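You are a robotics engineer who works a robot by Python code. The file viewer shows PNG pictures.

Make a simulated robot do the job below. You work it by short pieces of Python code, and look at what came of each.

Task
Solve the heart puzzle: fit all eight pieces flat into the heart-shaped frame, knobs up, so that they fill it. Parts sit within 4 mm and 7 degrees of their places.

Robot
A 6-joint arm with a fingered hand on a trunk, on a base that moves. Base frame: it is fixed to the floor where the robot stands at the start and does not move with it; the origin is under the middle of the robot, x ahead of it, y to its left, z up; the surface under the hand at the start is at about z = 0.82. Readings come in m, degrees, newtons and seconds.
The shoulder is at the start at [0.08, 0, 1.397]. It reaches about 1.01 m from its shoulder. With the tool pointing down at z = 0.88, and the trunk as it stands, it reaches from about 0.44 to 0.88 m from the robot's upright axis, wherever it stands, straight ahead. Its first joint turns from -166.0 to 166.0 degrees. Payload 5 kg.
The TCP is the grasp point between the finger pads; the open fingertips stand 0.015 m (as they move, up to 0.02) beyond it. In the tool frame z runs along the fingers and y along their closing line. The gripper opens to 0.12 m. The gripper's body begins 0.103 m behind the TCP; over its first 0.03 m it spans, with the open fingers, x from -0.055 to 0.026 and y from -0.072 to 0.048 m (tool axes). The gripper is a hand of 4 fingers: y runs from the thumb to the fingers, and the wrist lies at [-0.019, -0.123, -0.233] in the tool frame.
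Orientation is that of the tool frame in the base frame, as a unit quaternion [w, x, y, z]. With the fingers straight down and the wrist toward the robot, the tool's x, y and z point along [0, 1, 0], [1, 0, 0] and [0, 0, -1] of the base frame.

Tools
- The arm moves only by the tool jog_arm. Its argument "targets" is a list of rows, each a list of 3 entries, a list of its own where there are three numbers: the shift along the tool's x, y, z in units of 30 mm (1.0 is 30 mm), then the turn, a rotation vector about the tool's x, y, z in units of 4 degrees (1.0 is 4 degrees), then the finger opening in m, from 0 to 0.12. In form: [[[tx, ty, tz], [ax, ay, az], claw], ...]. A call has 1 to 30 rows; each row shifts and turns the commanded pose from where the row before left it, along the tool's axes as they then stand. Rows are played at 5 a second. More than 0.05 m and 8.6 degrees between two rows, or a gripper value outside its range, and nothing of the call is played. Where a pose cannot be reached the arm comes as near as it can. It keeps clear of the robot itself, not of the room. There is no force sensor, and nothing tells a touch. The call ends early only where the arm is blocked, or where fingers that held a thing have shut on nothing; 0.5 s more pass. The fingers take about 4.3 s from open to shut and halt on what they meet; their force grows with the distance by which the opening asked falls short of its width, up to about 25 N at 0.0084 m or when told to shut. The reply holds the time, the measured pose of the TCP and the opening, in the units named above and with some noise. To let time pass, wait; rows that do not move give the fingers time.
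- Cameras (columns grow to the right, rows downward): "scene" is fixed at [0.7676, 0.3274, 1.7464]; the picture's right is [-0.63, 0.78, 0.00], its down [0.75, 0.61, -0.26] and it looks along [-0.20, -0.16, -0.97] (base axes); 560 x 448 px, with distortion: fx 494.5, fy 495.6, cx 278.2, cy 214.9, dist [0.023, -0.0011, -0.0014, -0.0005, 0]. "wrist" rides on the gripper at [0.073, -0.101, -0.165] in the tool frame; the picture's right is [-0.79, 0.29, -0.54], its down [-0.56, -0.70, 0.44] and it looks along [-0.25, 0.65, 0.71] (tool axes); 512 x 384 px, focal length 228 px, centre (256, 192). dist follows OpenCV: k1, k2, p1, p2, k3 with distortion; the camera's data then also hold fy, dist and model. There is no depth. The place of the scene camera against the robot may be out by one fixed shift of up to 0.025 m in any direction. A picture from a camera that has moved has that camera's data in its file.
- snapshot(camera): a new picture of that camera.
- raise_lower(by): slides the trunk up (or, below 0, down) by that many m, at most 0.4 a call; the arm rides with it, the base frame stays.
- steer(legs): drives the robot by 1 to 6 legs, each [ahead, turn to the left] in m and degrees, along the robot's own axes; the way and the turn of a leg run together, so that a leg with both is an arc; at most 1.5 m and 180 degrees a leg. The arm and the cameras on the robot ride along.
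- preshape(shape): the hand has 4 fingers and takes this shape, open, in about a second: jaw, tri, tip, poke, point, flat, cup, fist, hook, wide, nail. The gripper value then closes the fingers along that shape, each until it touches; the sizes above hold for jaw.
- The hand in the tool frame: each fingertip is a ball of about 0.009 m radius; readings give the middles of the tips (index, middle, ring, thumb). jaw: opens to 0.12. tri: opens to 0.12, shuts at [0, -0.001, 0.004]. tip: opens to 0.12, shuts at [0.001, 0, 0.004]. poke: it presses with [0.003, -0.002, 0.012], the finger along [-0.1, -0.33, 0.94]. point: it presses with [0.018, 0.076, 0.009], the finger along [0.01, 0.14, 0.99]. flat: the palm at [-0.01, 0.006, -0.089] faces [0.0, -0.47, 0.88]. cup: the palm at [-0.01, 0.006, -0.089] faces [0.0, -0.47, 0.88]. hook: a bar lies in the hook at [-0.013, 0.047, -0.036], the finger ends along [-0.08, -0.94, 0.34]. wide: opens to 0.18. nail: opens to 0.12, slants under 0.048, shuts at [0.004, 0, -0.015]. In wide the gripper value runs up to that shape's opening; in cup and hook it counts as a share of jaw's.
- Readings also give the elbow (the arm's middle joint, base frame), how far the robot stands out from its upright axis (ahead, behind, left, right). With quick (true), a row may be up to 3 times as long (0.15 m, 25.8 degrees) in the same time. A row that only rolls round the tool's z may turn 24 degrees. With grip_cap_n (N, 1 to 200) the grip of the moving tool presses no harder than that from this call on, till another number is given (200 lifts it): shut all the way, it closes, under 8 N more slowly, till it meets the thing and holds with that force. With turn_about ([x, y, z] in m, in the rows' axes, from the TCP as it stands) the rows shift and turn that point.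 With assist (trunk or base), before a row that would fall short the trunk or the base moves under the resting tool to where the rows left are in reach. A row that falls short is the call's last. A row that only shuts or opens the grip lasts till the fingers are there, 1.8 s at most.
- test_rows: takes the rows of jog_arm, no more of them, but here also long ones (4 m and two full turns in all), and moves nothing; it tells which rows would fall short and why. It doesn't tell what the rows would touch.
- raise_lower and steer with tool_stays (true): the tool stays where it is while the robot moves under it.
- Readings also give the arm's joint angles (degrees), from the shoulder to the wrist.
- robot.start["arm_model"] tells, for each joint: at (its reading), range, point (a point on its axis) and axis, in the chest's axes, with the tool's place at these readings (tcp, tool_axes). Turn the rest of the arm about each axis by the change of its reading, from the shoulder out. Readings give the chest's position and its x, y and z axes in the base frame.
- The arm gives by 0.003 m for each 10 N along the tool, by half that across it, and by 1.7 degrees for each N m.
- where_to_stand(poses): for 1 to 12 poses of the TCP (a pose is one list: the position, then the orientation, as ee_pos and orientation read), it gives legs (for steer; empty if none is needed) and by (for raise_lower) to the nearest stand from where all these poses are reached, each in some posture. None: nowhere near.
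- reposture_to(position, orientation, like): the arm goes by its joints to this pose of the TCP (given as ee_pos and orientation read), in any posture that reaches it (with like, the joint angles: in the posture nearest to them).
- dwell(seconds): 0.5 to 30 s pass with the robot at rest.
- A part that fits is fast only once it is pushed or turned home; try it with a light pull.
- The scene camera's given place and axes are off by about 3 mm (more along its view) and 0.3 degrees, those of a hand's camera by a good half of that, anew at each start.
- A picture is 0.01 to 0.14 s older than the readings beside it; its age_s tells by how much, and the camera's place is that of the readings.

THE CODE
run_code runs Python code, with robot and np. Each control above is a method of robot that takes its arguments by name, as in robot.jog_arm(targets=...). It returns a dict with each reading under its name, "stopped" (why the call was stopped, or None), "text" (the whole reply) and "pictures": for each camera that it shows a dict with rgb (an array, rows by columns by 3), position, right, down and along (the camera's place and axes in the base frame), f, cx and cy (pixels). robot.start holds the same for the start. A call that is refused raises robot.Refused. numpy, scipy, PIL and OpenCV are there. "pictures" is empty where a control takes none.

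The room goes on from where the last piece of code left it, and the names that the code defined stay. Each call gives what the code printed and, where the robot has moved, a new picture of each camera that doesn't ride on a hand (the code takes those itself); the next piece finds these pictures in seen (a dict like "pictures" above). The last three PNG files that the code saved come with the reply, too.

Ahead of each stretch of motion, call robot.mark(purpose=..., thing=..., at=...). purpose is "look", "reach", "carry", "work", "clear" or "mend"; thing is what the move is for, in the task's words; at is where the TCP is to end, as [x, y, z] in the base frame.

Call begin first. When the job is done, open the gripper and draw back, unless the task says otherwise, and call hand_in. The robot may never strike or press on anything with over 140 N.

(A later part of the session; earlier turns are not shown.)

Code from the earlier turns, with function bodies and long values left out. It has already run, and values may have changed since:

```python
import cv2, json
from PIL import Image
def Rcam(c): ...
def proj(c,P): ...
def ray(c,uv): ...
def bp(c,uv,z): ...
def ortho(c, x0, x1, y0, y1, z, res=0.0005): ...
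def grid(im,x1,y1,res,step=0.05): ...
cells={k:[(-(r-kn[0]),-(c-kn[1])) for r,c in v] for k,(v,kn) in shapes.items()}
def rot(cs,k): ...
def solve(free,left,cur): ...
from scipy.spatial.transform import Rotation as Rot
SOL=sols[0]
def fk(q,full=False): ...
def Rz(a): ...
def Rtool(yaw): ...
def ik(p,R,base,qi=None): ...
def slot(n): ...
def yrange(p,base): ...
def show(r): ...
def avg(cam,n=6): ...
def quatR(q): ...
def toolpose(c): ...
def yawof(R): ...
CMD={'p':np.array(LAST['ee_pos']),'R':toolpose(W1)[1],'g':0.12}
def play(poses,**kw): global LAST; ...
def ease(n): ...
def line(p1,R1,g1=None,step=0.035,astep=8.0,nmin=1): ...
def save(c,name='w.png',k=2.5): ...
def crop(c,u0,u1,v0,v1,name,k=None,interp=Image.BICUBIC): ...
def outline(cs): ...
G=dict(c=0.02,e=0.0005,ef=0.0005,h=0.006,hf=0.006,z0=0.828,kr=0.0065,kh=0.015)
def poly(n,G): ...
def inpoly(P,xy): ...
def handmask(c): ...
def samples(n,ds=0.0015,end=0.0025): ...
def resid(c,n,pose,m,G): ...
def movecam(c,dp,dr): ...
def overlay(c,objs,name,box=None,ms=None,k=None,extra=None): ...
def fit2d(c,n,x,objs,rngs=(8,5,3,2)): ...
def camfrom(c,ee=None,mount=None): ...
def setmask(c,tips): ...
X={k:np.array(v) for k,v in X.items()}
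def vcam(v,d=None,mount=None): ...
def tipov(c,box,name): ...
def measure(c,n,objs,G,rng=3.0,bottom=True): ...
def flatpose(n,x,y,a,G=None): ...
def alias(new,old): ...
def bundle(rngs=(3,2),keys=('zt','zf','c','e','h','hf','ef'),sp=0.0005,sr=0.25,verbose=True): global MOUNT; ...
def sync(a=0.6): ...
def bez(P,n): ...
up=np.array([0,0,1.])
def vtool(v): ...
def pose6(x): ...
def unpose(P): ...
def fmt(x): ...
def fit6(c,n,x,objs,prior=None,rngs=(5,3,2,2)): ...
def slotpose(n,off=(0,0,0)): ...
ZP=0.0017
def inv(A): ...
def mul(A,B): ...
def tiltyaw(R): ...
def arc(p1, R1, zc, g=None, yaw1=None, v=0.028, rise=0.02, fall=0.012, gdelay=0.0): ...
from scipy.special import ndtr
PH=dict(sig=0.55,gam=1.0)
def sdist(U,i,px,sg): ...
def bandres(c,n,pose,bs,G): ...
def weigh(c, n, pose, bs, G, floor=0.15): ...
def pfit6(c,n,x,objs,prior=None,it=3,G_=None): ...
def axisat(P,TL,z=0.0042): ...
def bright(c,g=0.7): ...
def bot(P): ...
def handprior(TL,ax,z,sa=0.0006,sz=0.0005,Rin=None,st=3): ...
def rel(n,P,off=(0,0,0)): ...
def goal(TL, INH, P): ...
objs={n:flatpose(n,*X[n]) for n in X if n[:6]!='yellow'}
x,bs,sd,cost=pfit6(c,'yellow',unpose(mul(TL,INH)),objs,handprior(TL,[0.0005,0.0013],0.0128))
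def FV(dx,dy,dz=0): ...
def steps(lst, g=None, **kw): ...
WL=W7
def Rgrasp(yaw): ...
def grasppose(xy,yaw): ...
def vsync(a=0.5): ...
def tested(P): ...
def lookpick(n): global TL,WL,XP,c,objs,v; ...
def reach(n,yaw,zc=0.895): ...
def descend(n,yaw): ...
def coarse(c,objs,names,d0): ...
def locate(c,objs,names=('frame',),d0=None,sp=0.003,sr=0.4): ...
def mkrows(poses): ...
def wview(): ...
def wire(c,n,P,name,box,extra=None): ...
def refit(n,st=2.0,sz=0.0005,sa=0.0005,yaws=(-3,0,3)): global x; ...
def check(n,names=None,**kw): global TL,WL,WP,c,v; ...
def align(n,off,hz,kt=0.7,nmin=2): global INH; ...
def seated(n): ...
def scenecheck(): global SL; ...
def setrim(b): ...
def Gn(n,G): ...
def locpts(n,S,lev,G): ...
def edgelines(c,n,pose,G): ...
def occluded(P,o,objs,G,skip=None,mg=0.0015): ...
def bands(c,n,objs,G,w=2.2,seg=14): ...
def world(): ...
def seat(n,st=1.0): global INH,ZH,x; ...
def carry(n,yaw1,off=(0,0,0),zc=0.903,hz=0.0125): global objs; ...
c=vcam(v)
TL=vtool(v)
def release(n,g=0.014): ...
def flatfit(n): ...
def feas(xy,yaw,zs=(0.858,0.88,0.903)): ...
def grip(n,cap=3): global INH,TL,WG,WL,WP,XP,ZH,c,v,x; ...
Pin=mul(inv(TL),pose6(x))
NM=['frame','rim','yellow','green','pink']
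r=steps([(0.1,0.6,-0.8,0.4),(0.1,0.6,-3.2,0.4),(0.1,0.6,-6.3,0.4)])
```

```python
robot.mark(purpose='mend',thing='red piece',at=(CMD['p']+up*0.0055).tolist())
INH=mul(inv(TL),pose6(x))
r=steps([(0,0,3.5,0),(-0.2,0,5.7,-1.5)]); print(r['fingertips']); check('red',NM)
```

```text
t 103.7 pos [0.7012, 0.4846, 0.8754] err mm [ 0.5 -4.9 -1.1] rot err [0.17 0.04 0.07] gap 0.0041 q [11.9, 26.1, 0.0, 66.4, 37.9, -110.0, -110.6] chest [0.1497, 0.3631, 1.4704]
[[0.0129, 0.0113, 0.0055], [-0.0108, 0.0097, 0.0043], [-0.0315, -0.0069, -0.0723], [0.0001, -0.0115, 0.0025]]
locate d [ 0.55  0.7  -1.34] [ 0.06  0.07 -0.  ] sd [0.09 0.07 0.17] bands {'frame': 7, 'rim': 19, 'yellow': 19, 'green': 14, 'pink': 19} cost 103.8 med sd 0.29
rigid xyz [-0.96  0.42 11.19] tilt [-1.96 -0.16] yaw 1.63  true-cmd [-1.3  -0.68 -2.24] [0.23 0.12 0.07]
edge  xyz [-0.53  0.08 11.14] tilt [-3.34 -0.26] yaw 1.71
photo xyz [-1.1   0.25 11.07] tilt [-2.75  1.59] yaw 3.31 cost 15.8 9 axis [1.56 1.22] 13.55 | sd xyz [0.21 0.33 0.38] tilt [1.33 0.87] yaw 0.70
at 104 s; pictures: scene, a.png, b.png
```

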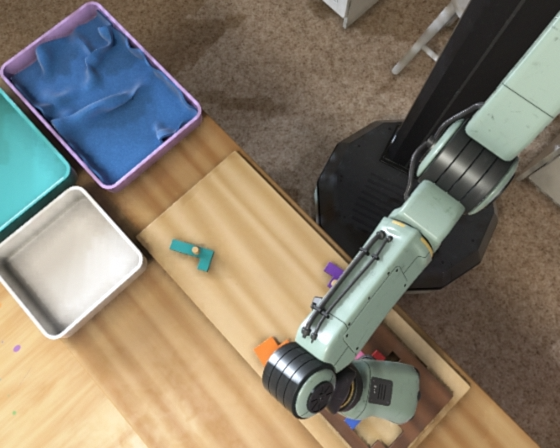

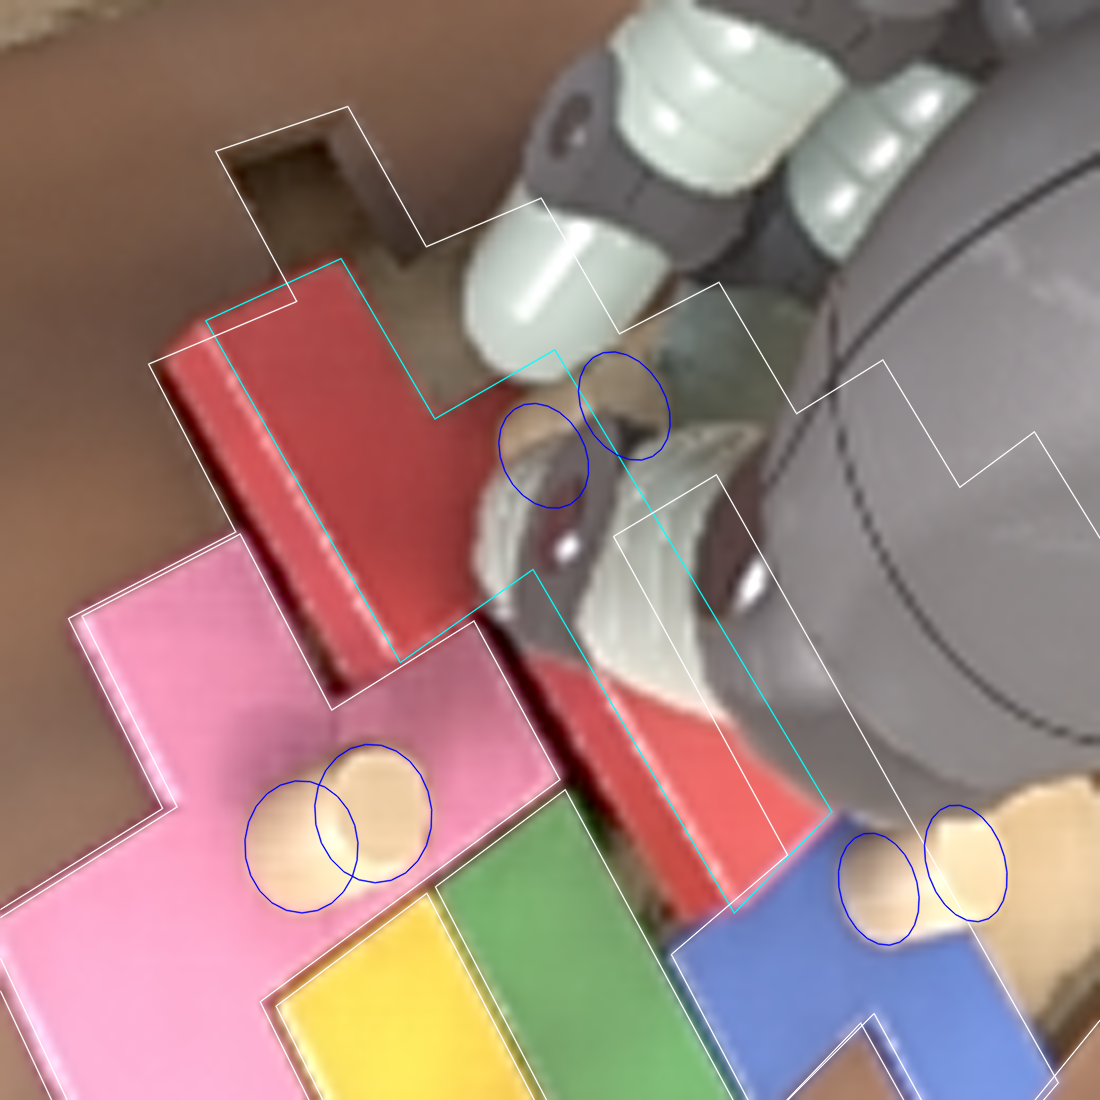

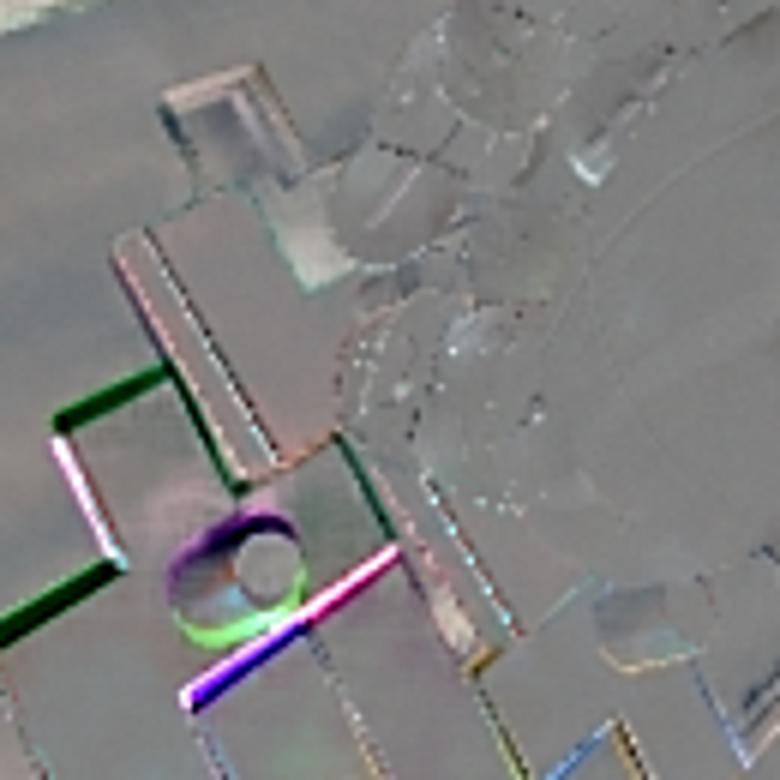

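```python
def bandres(c,n,pose,bs,G):
    T,B=edgelines(c,n,pose,G); sg=-1 if n=='frame' else 1; out=[]; sig=c.get('sig',PH['sig'])
    for b in bs:
        dt=sdist(T,b['i'],b['px'],sg); db=np.minimum(dt,sdist(B,b['i'],b['px'],sg))
        a=1-ndtr(dt/sig); g=ndtr(db/sig); m=1-a-g; s=b['s']
        A=np.c_[a,m,g,a*s,m*s,g*s,g*db/3]
        Lm=np.array([[0.7,-1,0,0,0,0,0],[0,0,0,1,0,0,0],[0,0,0,0,1,0,0],[0,0,0,0,0,1,0],[0,0,0,0,0,0,3]])*0.2
        A=np.vstack([A,Lm]); Pj=A@np.linalg.solve(A.T@A+1e-6*np.eye(7),A.T); I=np.vstack([b['I'],np.zeros((5,3))]); r=Pj@I-I
        if PH.get('hl') and n not in('frame','rim') and (dt-db).mean()>2:
            # white glint on the rounded near edge
            hh=np.exp(-0.5*((dt+PH['hl'])/0.5)**2); hh=np.r_[hh,np.zeros(5)]; hr=Pj@hh-hh
            amp=max(0,(r.sum(1)@hr)/(3*hr@hr+0.3)); r=r-amp*hr[:,None]
        out.append(r.ravel()*b['w'])
    return out
for k in('pink','green','blue','yellow'):
    print(k); flatfit(k)
x0=unpose(objs['red'])
for hl in(0,0.01,0.3):
    PH['hl']=hl
    for st in(0.3,2):
        pr=handprior(TL,[0.0016,0.0012],0.0136,sa=0.001,sz=0.0005,Rin=TL[1].T,st=st)
        xx,bs,sd,cost=pfit6(c,'red',x0,objs,pr,it=4); print(hl,st,fmt(rel('red',pose6(xx))),round(cost,1),[(b['i'],round(float(b['sd']),2),round(float(b['off']),2)) for b in bs])
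def fview(c,z,box,name,res=0.0001,polys={}):
    x0,x1,y0,y1=box; F=X['frame']; g=np.stack(np.meshgrid(np.arange(x1,x0,-res),np.arange(y1,y0,-res),indexing='ij'),-1)
    P=np.dstack([g@Rz(F[2])[:2,:2].T+F[:2],np.full(g.shape[:2],z)]); uv=proj(c,P).astype(np.float32)
    im=np.clip(cv2.remap(bright(c)['rgb'].astype(np.float32),uv[...,0],uv[...,1],cv2.INTER_CUBIC),0,255).astype(np.uint8)
    for k in np.arange(-0.09,0.091,0.02):
        r_=int(round((x1-k)/res)); c_=int(round((y1-k)/res))
        if 0<=r_<im.shape[0]: im[r_,::3]=255
        if 0<=c_<im.shape[1]: im[::3,c_]=255
    Image.fromarray(im).save(name)
fview(c,objs['red'][0][2],(-0.06,0.04,-0.045,0.025),'a.png'); fview(c,G['zf']+ZP,(-0.075,0.075,-0.095,0.04),'b.png',0.000125)
```

```text
pink
flat edge xyz [-0.03  0.02  0.  ] tilt [0.01 0.  ] yaw -0.20 
flat photo xyz [ 0.03 -0.09  0.02] tilt [ 0.01 -0.  ] yaw -0.07
green
flat edge xyz [-1.18  0.15  0.  ] tilt [ 0. -0.] yaw 0.18 
flat photo xyz [-1.2   0.09 -0.  ] tilt [ 0. -0.] yaw -0.07
blue
flat edge xyz [0.3  0.32 0.  ] tilt [ 0. -0.] yaw -1.97 
flat photo xyz [-0.07  0.22  0.  ] tilt [ 0. -0.] yaw -1.17
yellow
flat edge xyz [-0.07  0.06  0.01] tilt [ 0.01 -0.  ] yaw 0.02 
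flat photo xyz [-0.11 -0.01  0.02] tilt [ 0.01 -0.  ] yaw -0.15
0 0.3 xyz [-1.15  0.32 10.85] tilt [0.04 0.05] yaw 2.18 15.4 [(0, 0.64, 0.36), (1, 0.26, 0.03), (1, 0.45, -0.1), (2, 0.39, 0.22), (5, 0.39, -0.16), (6, 0.25, 0.12), (7, 0.54, -0.2), (7, 0.58, -0.17), (7, 0.62, -0.2)]
0 2 xyz [-1.17  0.33 10.96] tilt [0.75 1.34] yaw 2.90 15.5 [(0, 0.57, 0.16), (1, 0.27, -0.03), (1, 0.42, 0.07), (2, 0.41, 0.08), (5, 0.37, -0.13), (6, 0.24, 0.05), (7, 0.53, -0.24), (7, 0.56, -0.23), (7, 0.58, -0.22)]
0.01 0.3 xyz [-1.2   0.68 10.89] tilt [-0.09  0.04] yaw 2.30 13.6 [(0, 0.62, 0.35), (1, 0.4, -0.36), (1, 0.32, 0.15), (2, 0.37, 0.22), (5, 0.34, -0.02), (6, 0.24, 0.12), (7, 0.25, -0.03), (7, 0.25, 0.03), (7, 0.23, 0.08)]
0.01 2 xyz [-1.18  0.14 11.04] tilt [-1.92  1.32] yaw 3.61 13.7 [(0, 0.65, -0.13), (1, 0.29, -0.1), (1, 0.33, 0.17), (2, 0.41, 0.08), (5, 0.41, -0.17), (6, 0.25, 0.01), (7, 0.22, 0.0), (7, 0.23, -0.03), (7, 0.22, -0.05)]
0.3 0.3 xyz [-1.22  0.44 10.86] tilt [-0.08  0.06] yaw 2.37 13.0 [(0, 0.61, 0.35), (1, 0.3, -0.16), (1, 0.29, 0.08), (2, 0.37, 0.23), (5, 0.4, -0.17), (6, 0.24, 0.11), (7, 0.22, -0.05), (7, 0.23, -0.0), (7, 0.22, 0.05)]
0.3 2 xyz [-1.17  0.15 11.02] tilt [-1.04  1.35] yaw 3.46 13.1 [(0, 0.55, -0.07), (1, 0.28, -0.06), (1, 0.3, 0.09), (2, 0.41, 0.07), (5, 0.43, -0.21), (6, 0.25, 0.01), (7, 0.21, -0.01), (7, 0.23, -0.04), (7, 0.22, -0.03)]
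at 104 s; pictures: a.png, b.png
```

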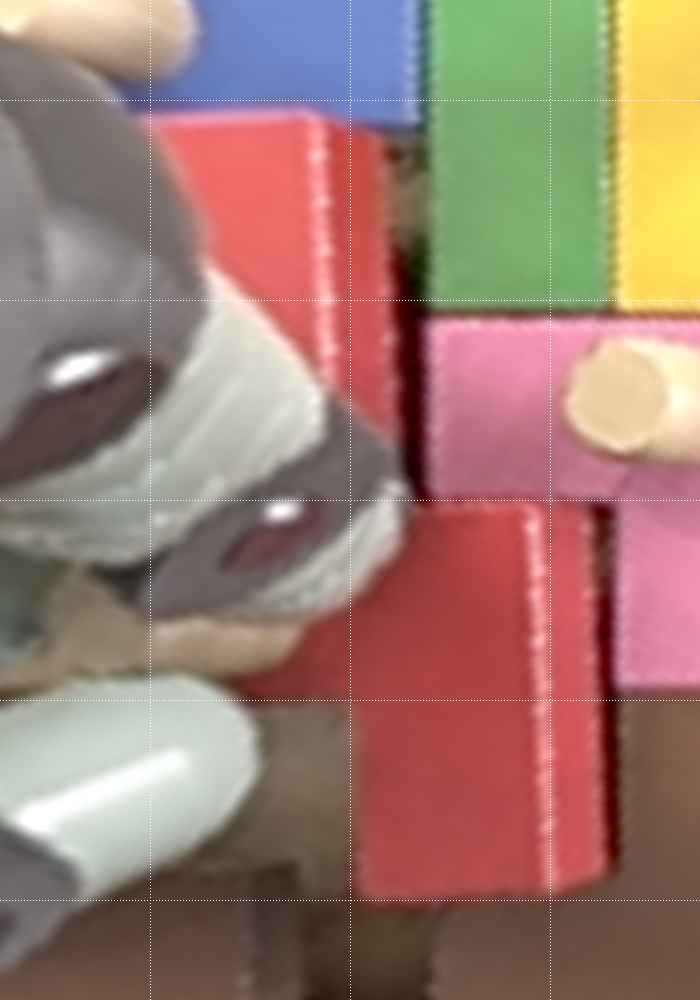

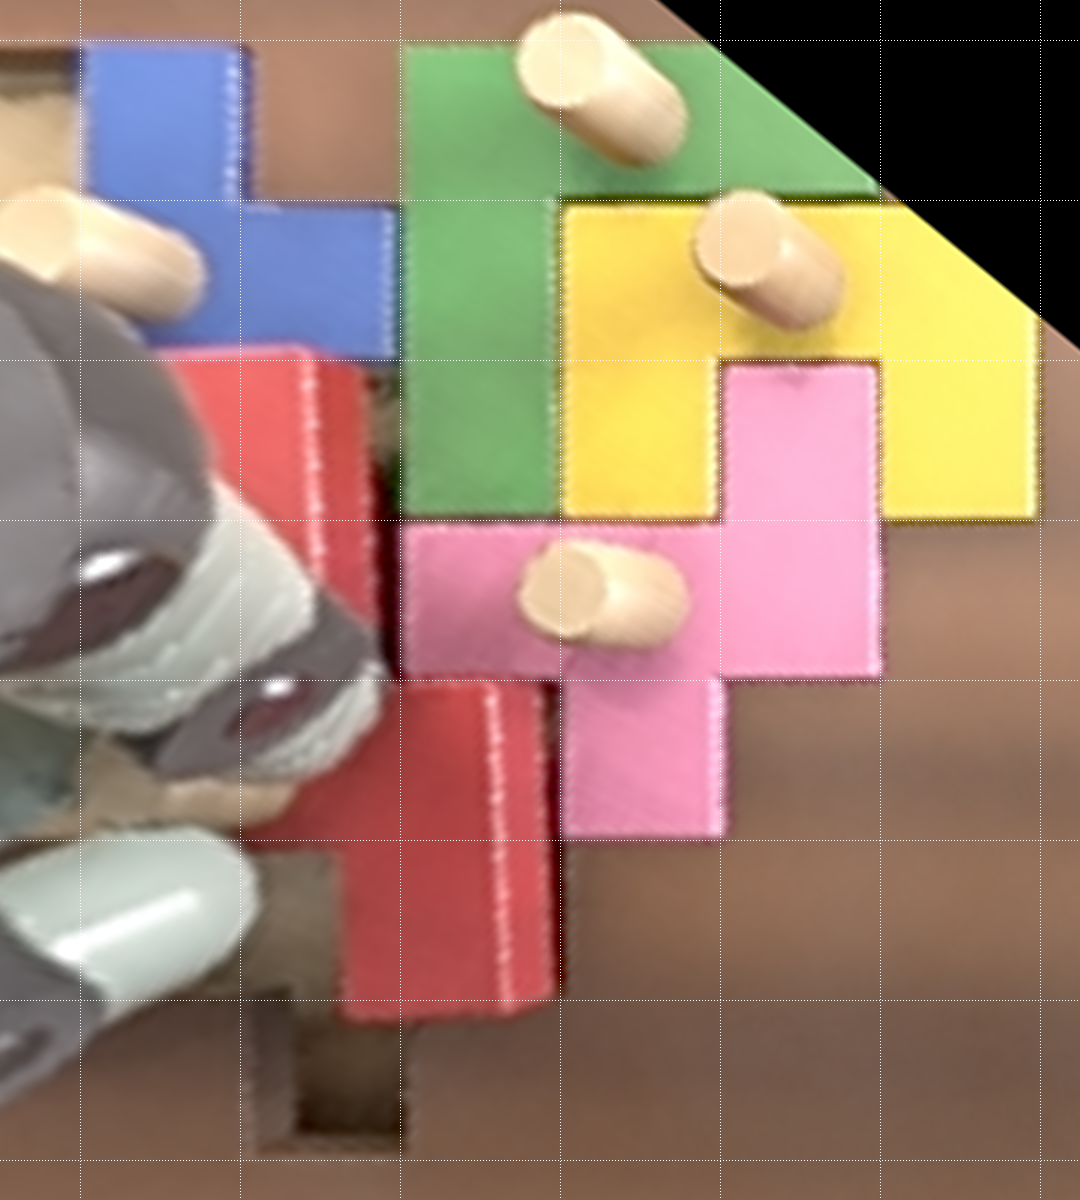

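```python
PH['hl']=0.3
def setinh(n,dx,dy,dz,yaw,tx=0,ty=0):
    global INH
    sp,sR=slotpose(n,(dx*1e-3,dy*1e-3,yaw)); INH=mul(inv(TL),(sp+up*dz*1e-3,Rot.from_rotvec(FV(tx,ty)*1e3*np.pi/180).as_matrix()@sR))
def fv(n):
    o=np.array(SOL[n][0])*0.02; cs=np.array(rot(cells[n],SOL[n][1]))*0.02+o; lo=cs.min(0)-0.025; hi=cs.max(0)+0.025
    fview(c,objs[n][0][2],(lo[0],hi[0],lo[1],hi[1]),'c.png')
setinh('red',-0.85,0.4,11.0,2.25,-0.5,0)
robot.mark(purpose='carry',thing='red piece',at=(CMD['p']-up*0.011).tolist())
r=steps([(0.3,0,-0.6,-2.25),(0.35,0,-1.7,-2.25)]); print(r['fingertips']); check('red',NM,st=0.7); fv('red')
```

```text
t 104.4 pos [0.7025, 0.4854, 0.8731] err mm [ 1.5 -4.  -1.7] rot err [ 0.14  0.11 -0.01] gap 0.0041 q [12.1, 25.5, 0.0, 66.9, 38.4, -108.8, -108.9] chest [0.15, 0.3632, 1.4705]
[[0.0129, 0.0113, 0.0055], [-0.0108, 0.0097, 0.0043], [-0.0315, -0.0069, -0.0723], [0.0001, -0.0115, 0.0025]]
locate d [ 0.1   0.48 -1.35] [0.11 0.15 0.04] sd [0.08 0.06 0.16] bands {'frame': 6, 'rim': 19, 'yellow': 18, 'green': 13, 'pink': 18} cost 93.0 med sd 0.25
rigid xyz [-0.    1.16  8.7 ] tilt [-0.51  0.18] yaw -0.04  true-cmd [-0.69 -0.07 -2.85] [0.25 0.26 0.03]
edge  xyz [0.29 1.32 8.9 ] tilt [-1.02  0.06] yaw -0.95
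photo xyz [-0.34  1.05  8.58] tilt [-0.71  0.53] yaw 0.46 cost 13.2 9 axis [1.98 1.13] 13.75 | sd xyz [0.18 0.27 0.38] tilt [0.58 0.57] yaw 0.44
at 104 s; pictures: scene, a.png, b.png, c.png
```

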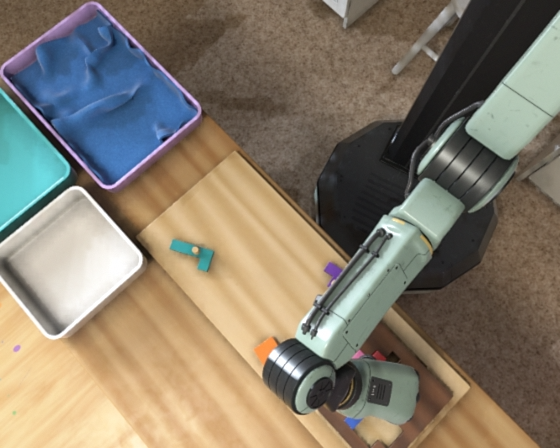

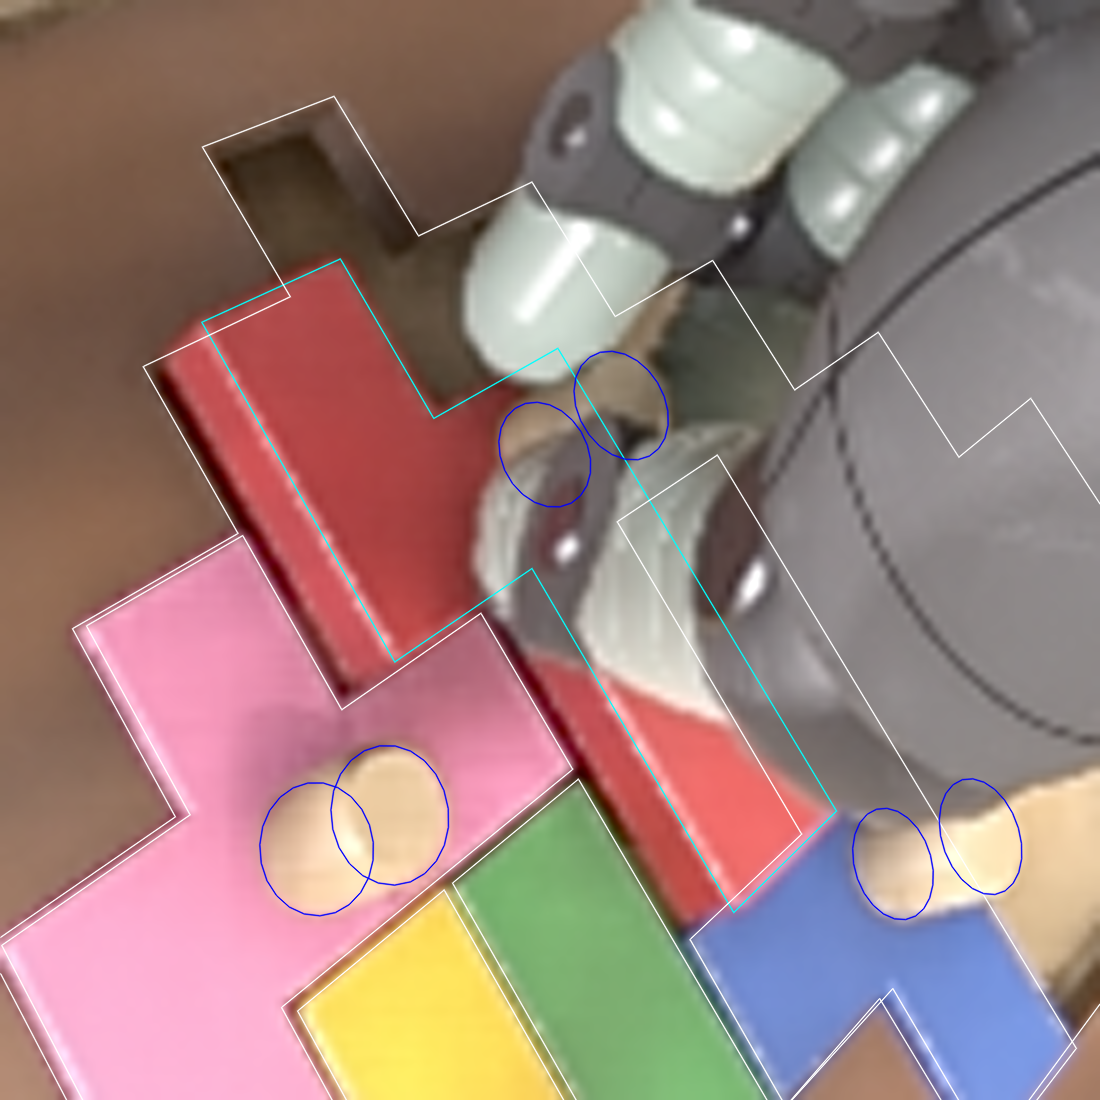

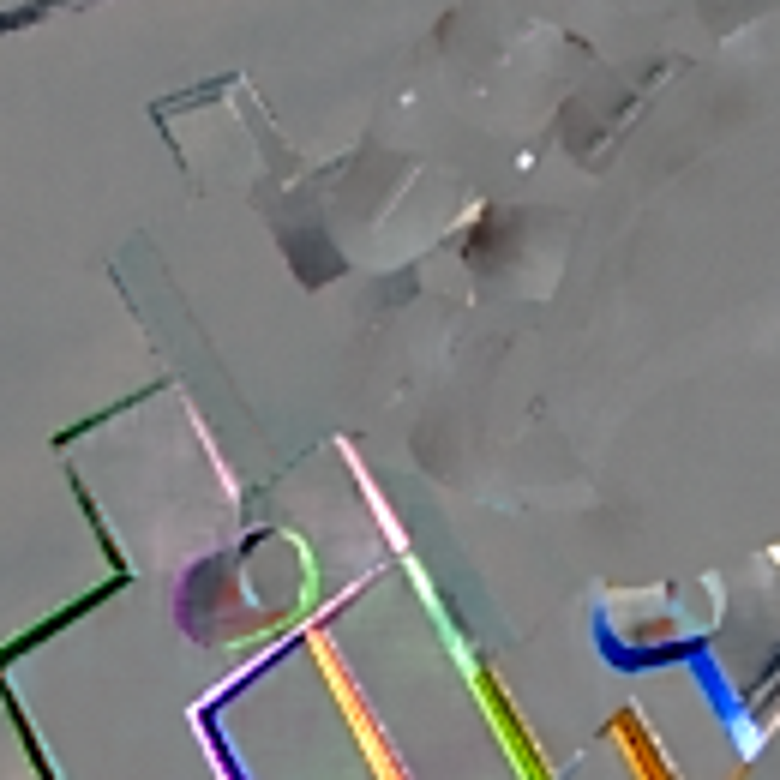

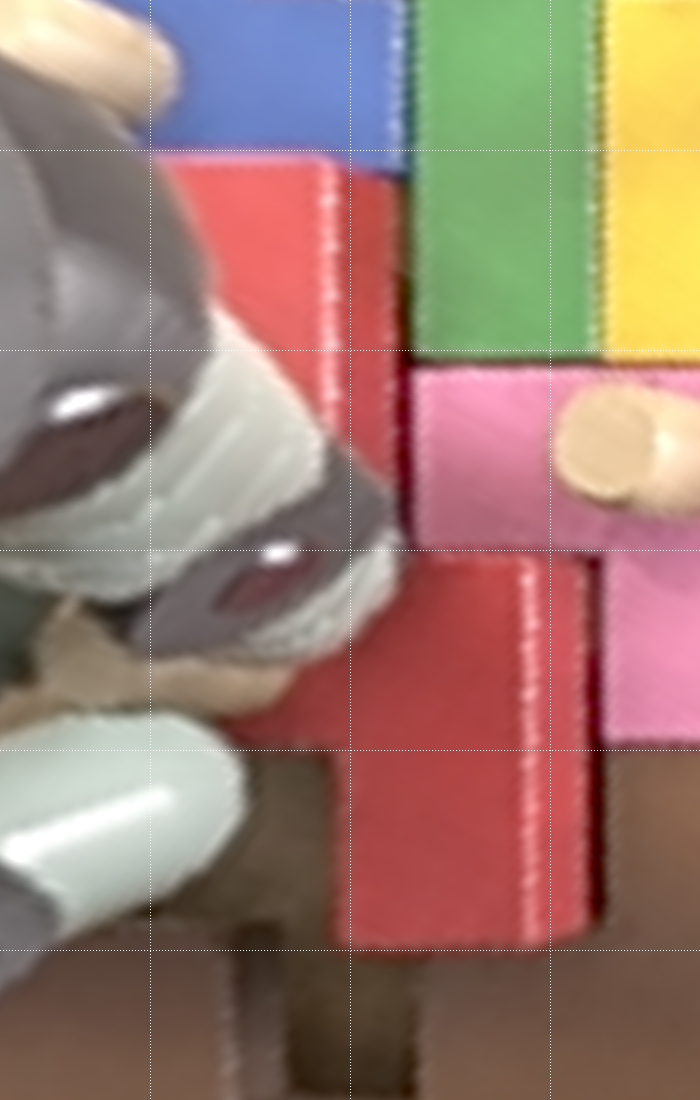

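```python
r=steps([(0.05,-0.55,-0.3,0),(0.1,-0.6,-1.6,0),(0.15,-0.6,-3.5,0)]); print(r['fingertips']); check('red',NM,st=0.7); fv('red')
```

```text
t 105.4 pos [0.7015, 0.484, 0.8691] err mm [ 0.4 -4.8 -2.2] rot err [0.15 0.11 0.1 ] gap 0.0029 q [12.3, 25.6, 0.0, 66.3, 38.2, -108.5, -109.4] chest [0.15, 0.3633, 1.4705]
[[0.0129, 0.0113, 0.0055], [-0.0125, 0.0088, 0.0046], [-0.0315, -0.0069, -0.0723], [-0.0008, -0.0119, 0.0041]]
locate d [ 1.23  0.55 -0.21] [ 0.02  0.28 -0.09] sd [0.08 0.07 0.17] bands {'frame': 6, 'rim': 19, 'yellow': 18, 'green': 13, 'pink': 17} cost 93.8 med sd 0.26
rigid xyz [ 0.26 -0.16  5.83] tilt [-0.61  0.29] yaw -0.05  true-cmd [-0.64 -0.78 -2.22] [0.16 0.39 0.01]
edge  xyz [0.16 0.05 5.77] tilt [-0.94  0.83] yaw -3.22
photo xyz [-0.03 -0.27  5.66] tilt [-0.45  0.68] yaw -2.10 cost 14.2 9 axis [1.96 1.05] 13.81 | sd xyz [0.21 0.3  0.39] tilt [0.64 0.61] yaw 0.52
at 105 s; pictures: scene, a.png, b.png, c.png
```

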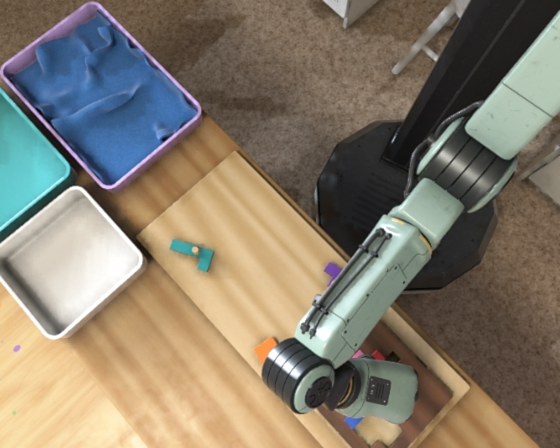

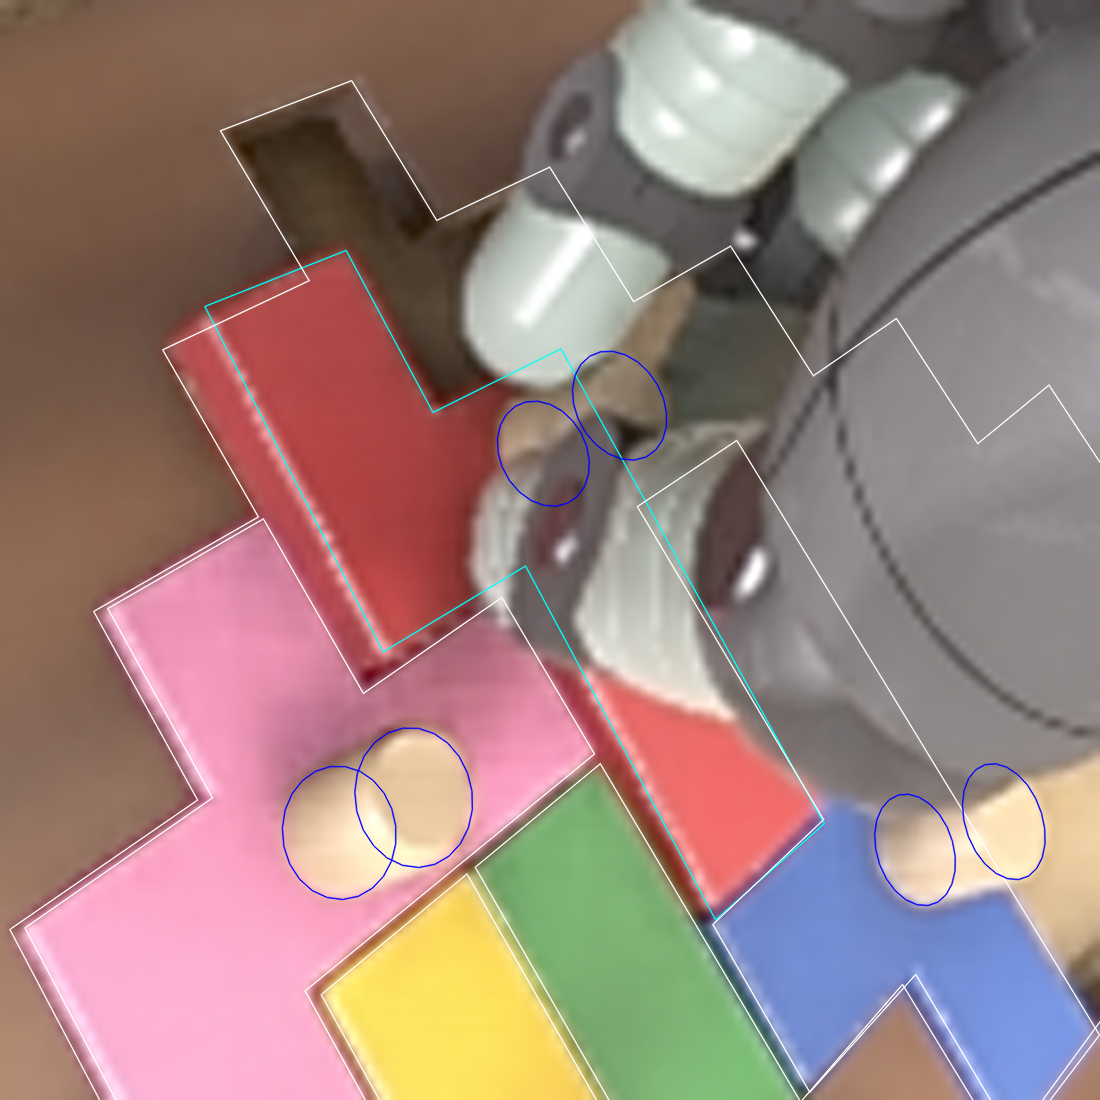

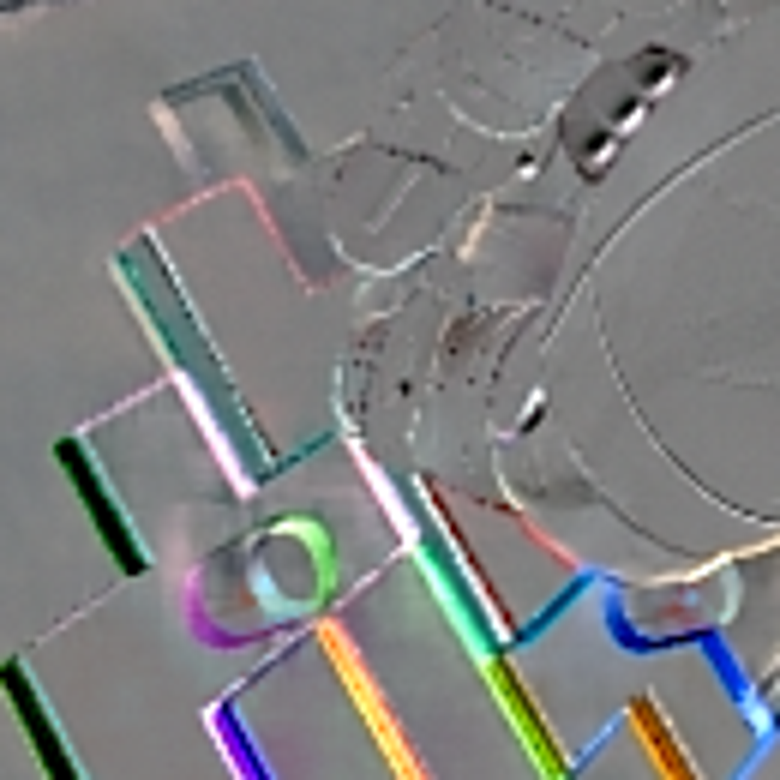

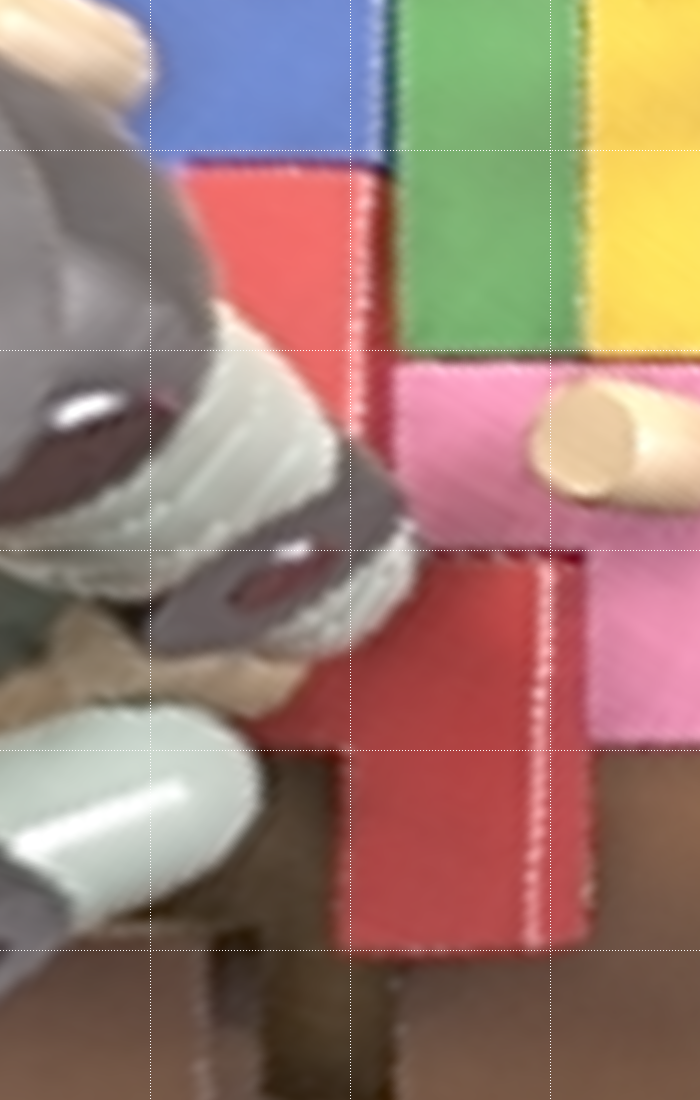

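```python
def steps(lst,g=None,**kw):
    # cumulative offsets (mm, frame axes), yaw and tilts (deg) about the held piece's middle
    p,R=CMD['p'].copy(),CMD['R']; piv=R@(INH[0]+[0,0,0.004]); P=[]
    for s in lst:
        s=list(s)+[0]*(6-len(s)); D=Rot.from_rotvec(FV(s[4],s[5])*1e3*np.pi/180).as_matrix()@Rz(s[3])
        P.append((p+piv-D@piv+FV(*s[:3]),D@R,CMD['g'] if g is None else g))
    return play(P,**kw)
setinh('red',-0.6,-0.2,5.5,0,0,3.5); refit('red',st=2)
r=steps([(0.8,0.5,0,0,0,-0.5),(1.0,0.5,-0.8,0,0,-2.0),(1.0,0.5,-2.0,0,0,-3.0)]); print(r['fingertips']); check('red',NM,st=1.5); fv('red')
```

```text
rigid xyz [-0.6 -0.2  5.5] tilt [-0.   3.5] yaw 0.00  true-cmd [-0.64 -0.78 -2.22] [0.16 0.39 0.01]
edge  xyz [-0.2  -0.17  5.76] tilt [-2.36  4.06] yaw -0.67
photo xyz [-0.32  0.04  5.65] tilt [0.65 3.38] yaw -0.57 cost 10.8 8 axis [1.76 1.07] 13.84 | sd xyz [0.19 0.38 0.4 ] tilt [1.18 0.8 ] yaw 0.57
t 106.3 pos [0.7034, 0.4843, 0.8685] err mm [ 2.2 -5.  -0.9] rot err [-0.05 -0.1   0.01] gap 0.0029 q [12.0, 23.5, 0.0, 70.2, 37.5, -107.2, -110.2] chest [0.1501, 0.3632, 1.4704]
[[0.0129, 0.0113, 0.0055], [-0.0125, 0.0088, 0.0046], [-0.0315, -0.0069, -0.0723], [-0.0008, -0.0119, 0.0041]]
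locate d [-0.27  0.59 -1.57] [-0.    0.22 -0.03] sd [0.08 0.07 0.18] bands {'frame': 7, 'rim': 19, 'yellow': 19, 'green': 14, 'pink': 16} cost 98.7 med sd 0.28
rigid xyz [0.72 0.14 3.38] tilt [-0.18  0.21] yaw -0.03  true-cmd [-0.19 -0.96 -2.32] [-0.05  0.12 -0.02]
edge  xyz [1.47 0.21 3.68] tilt [-1.57 -0.13] yaw -1.57
photo xyz [0.86 0.28 3.43] tilt [0.41 0.58] yaw -0.16 cost 10.8 8 axis [1.84 1.02] 13.95 | sd xyz [0.2  0.36 0.4 ] tilt [1.11 0.78] yaw 0.55
at 106 s; pictures: scene, a.png, b.png, c.png
```

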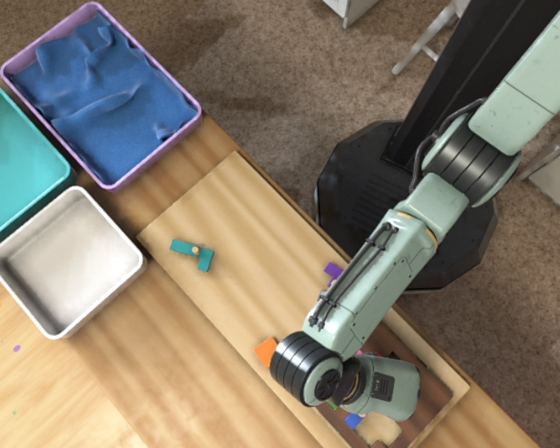

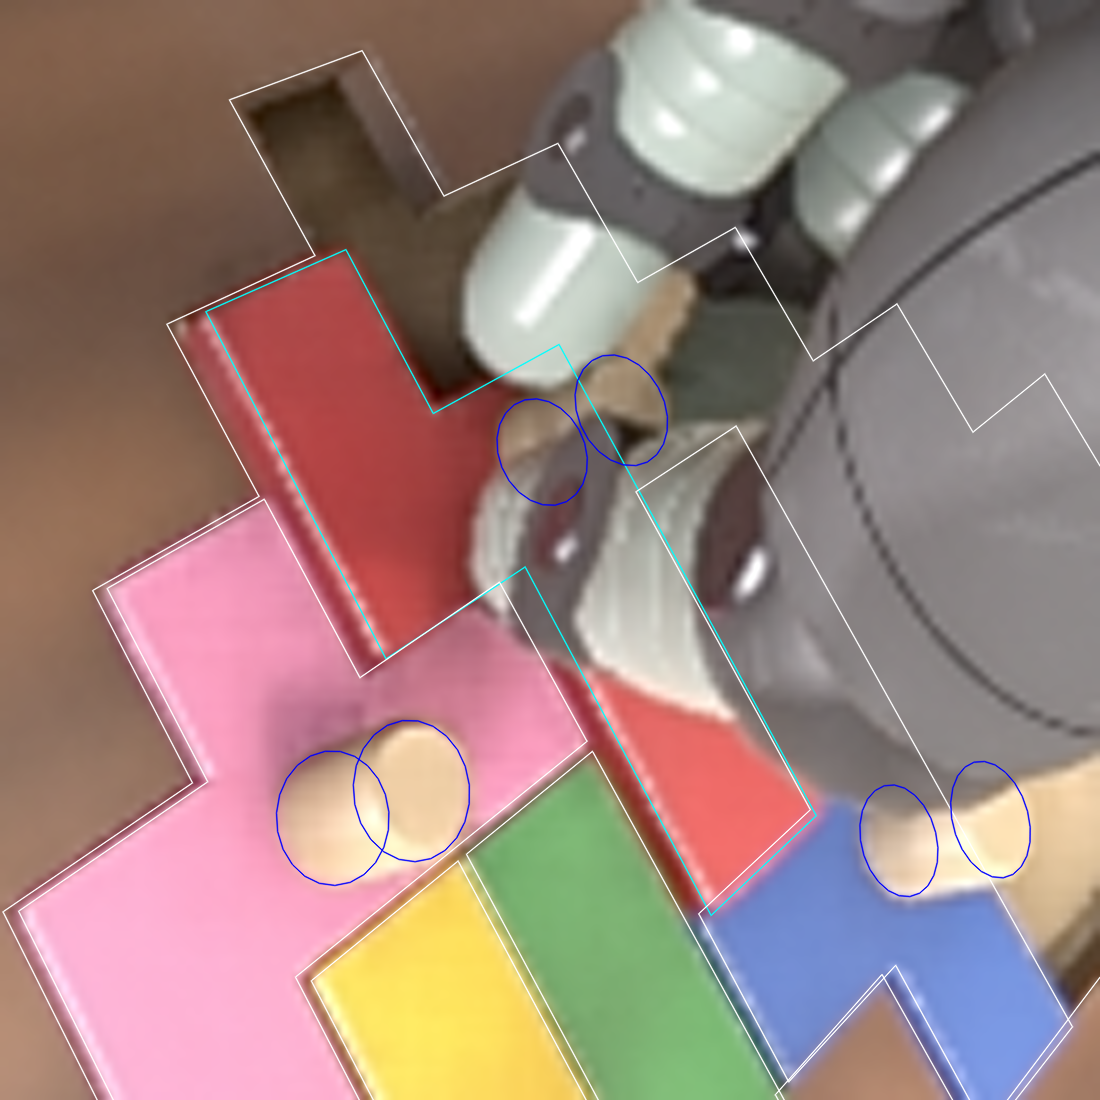

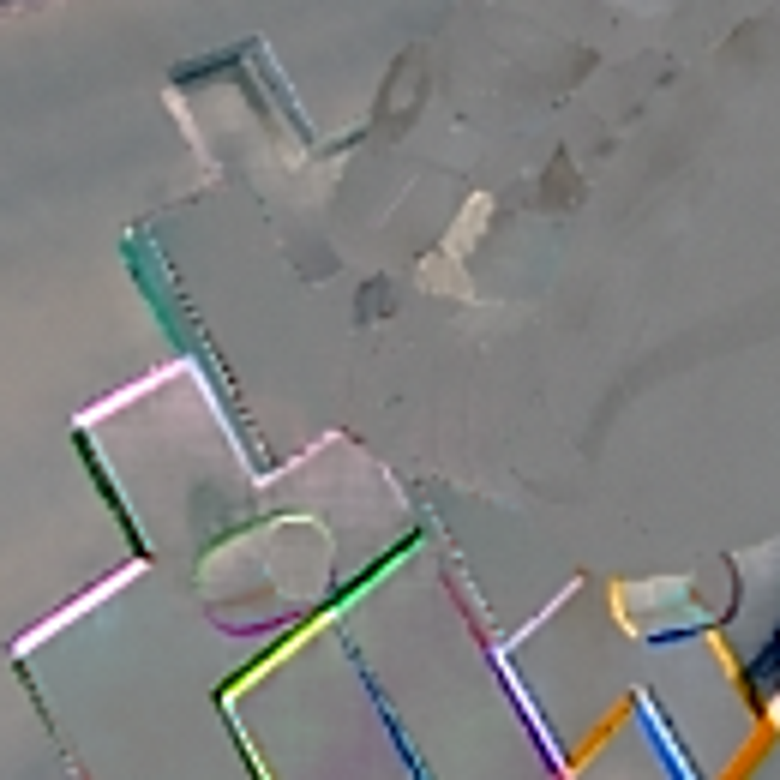

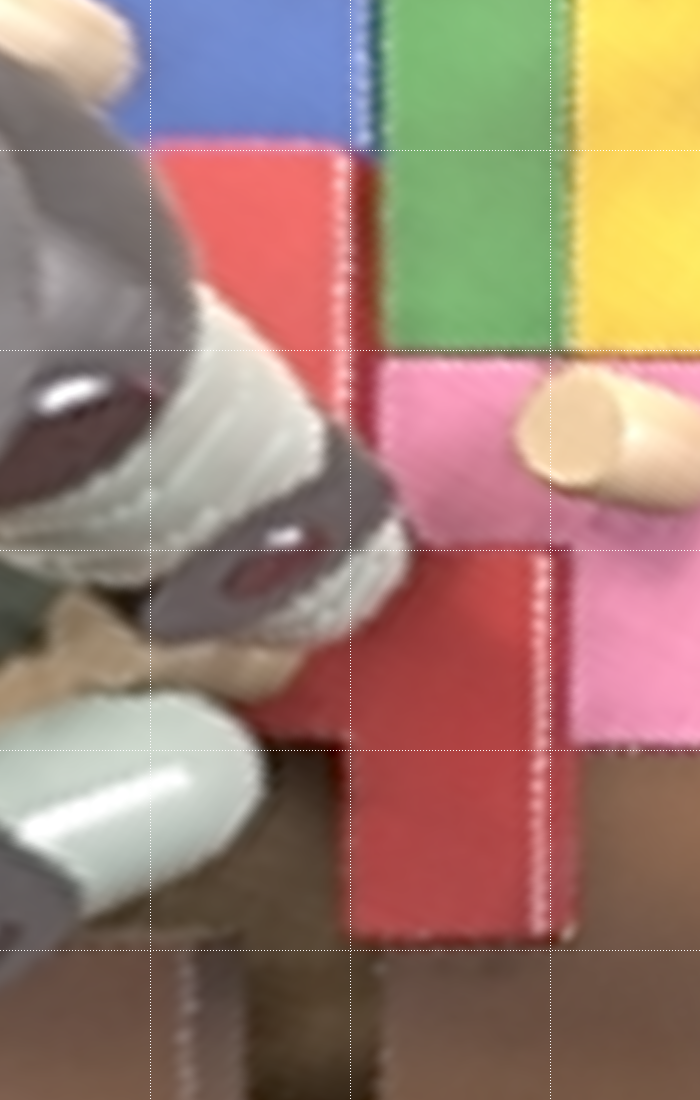

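```python
r=steps([(-0.15,-0.4,-2.0),(-0.2,-0.7,-3.4)]); release('red'); fv('red')
```

```text
t 107.0 pos [0.7036, 0.4843, 0.8639] err mm [ 2.7 -4.3 -2.1] rot err [ 0.06 -0.08  0.01] gap 0.0029 q [12.1, 23.4, 0.0, 69.7, 37.4, -106.8, -110.6] chest [0.15, 0.3633, 1.4705]
t 108.2 pos [0.7033, 0.4841, 0.8638] err mm [ 2.4 -4.5 -2.2] rot err [-0.03 -0.21  0.01] gap 0.0122 q [12.1, 23.4, 0.0, 69.7, 37.3, -106.8, -110.6] chest [0.1499, 0.3632, 1.4705]
locate d [-1.11  0.19 -0.71] [-0.05  0.28 -0.04] sd [0.08 0.06 0.18] bands {'frame': 6, 'rim': 19, 'yellow': 18, 'green': 12, 'pink': 17} cost 94.4 med sd 0.27
rigid xyz [-0.12 -0.57 -0.46] tilt [-0.2   0.15] yaw -0.04  true-cmd [-0.84 -0.89 -2.76] [-0.08  0.06 -0.03]
edge  xyz [-0.   -0.18  0.12] tilt [ 2.04 -0.17] yaw -0.22
photo xyz [ 0.06 -0.25  0.03] tilt [-0.47  0.11] yaw 0.11 cost 13.8 9 axis [1.7  1.31] 13.53 | sd xyz [0.21 0.56 0.71] tilt [1.57 0.9 ] yaw 0.63
at 108 s; pictures: scene, a.png, b.png, c.png
```

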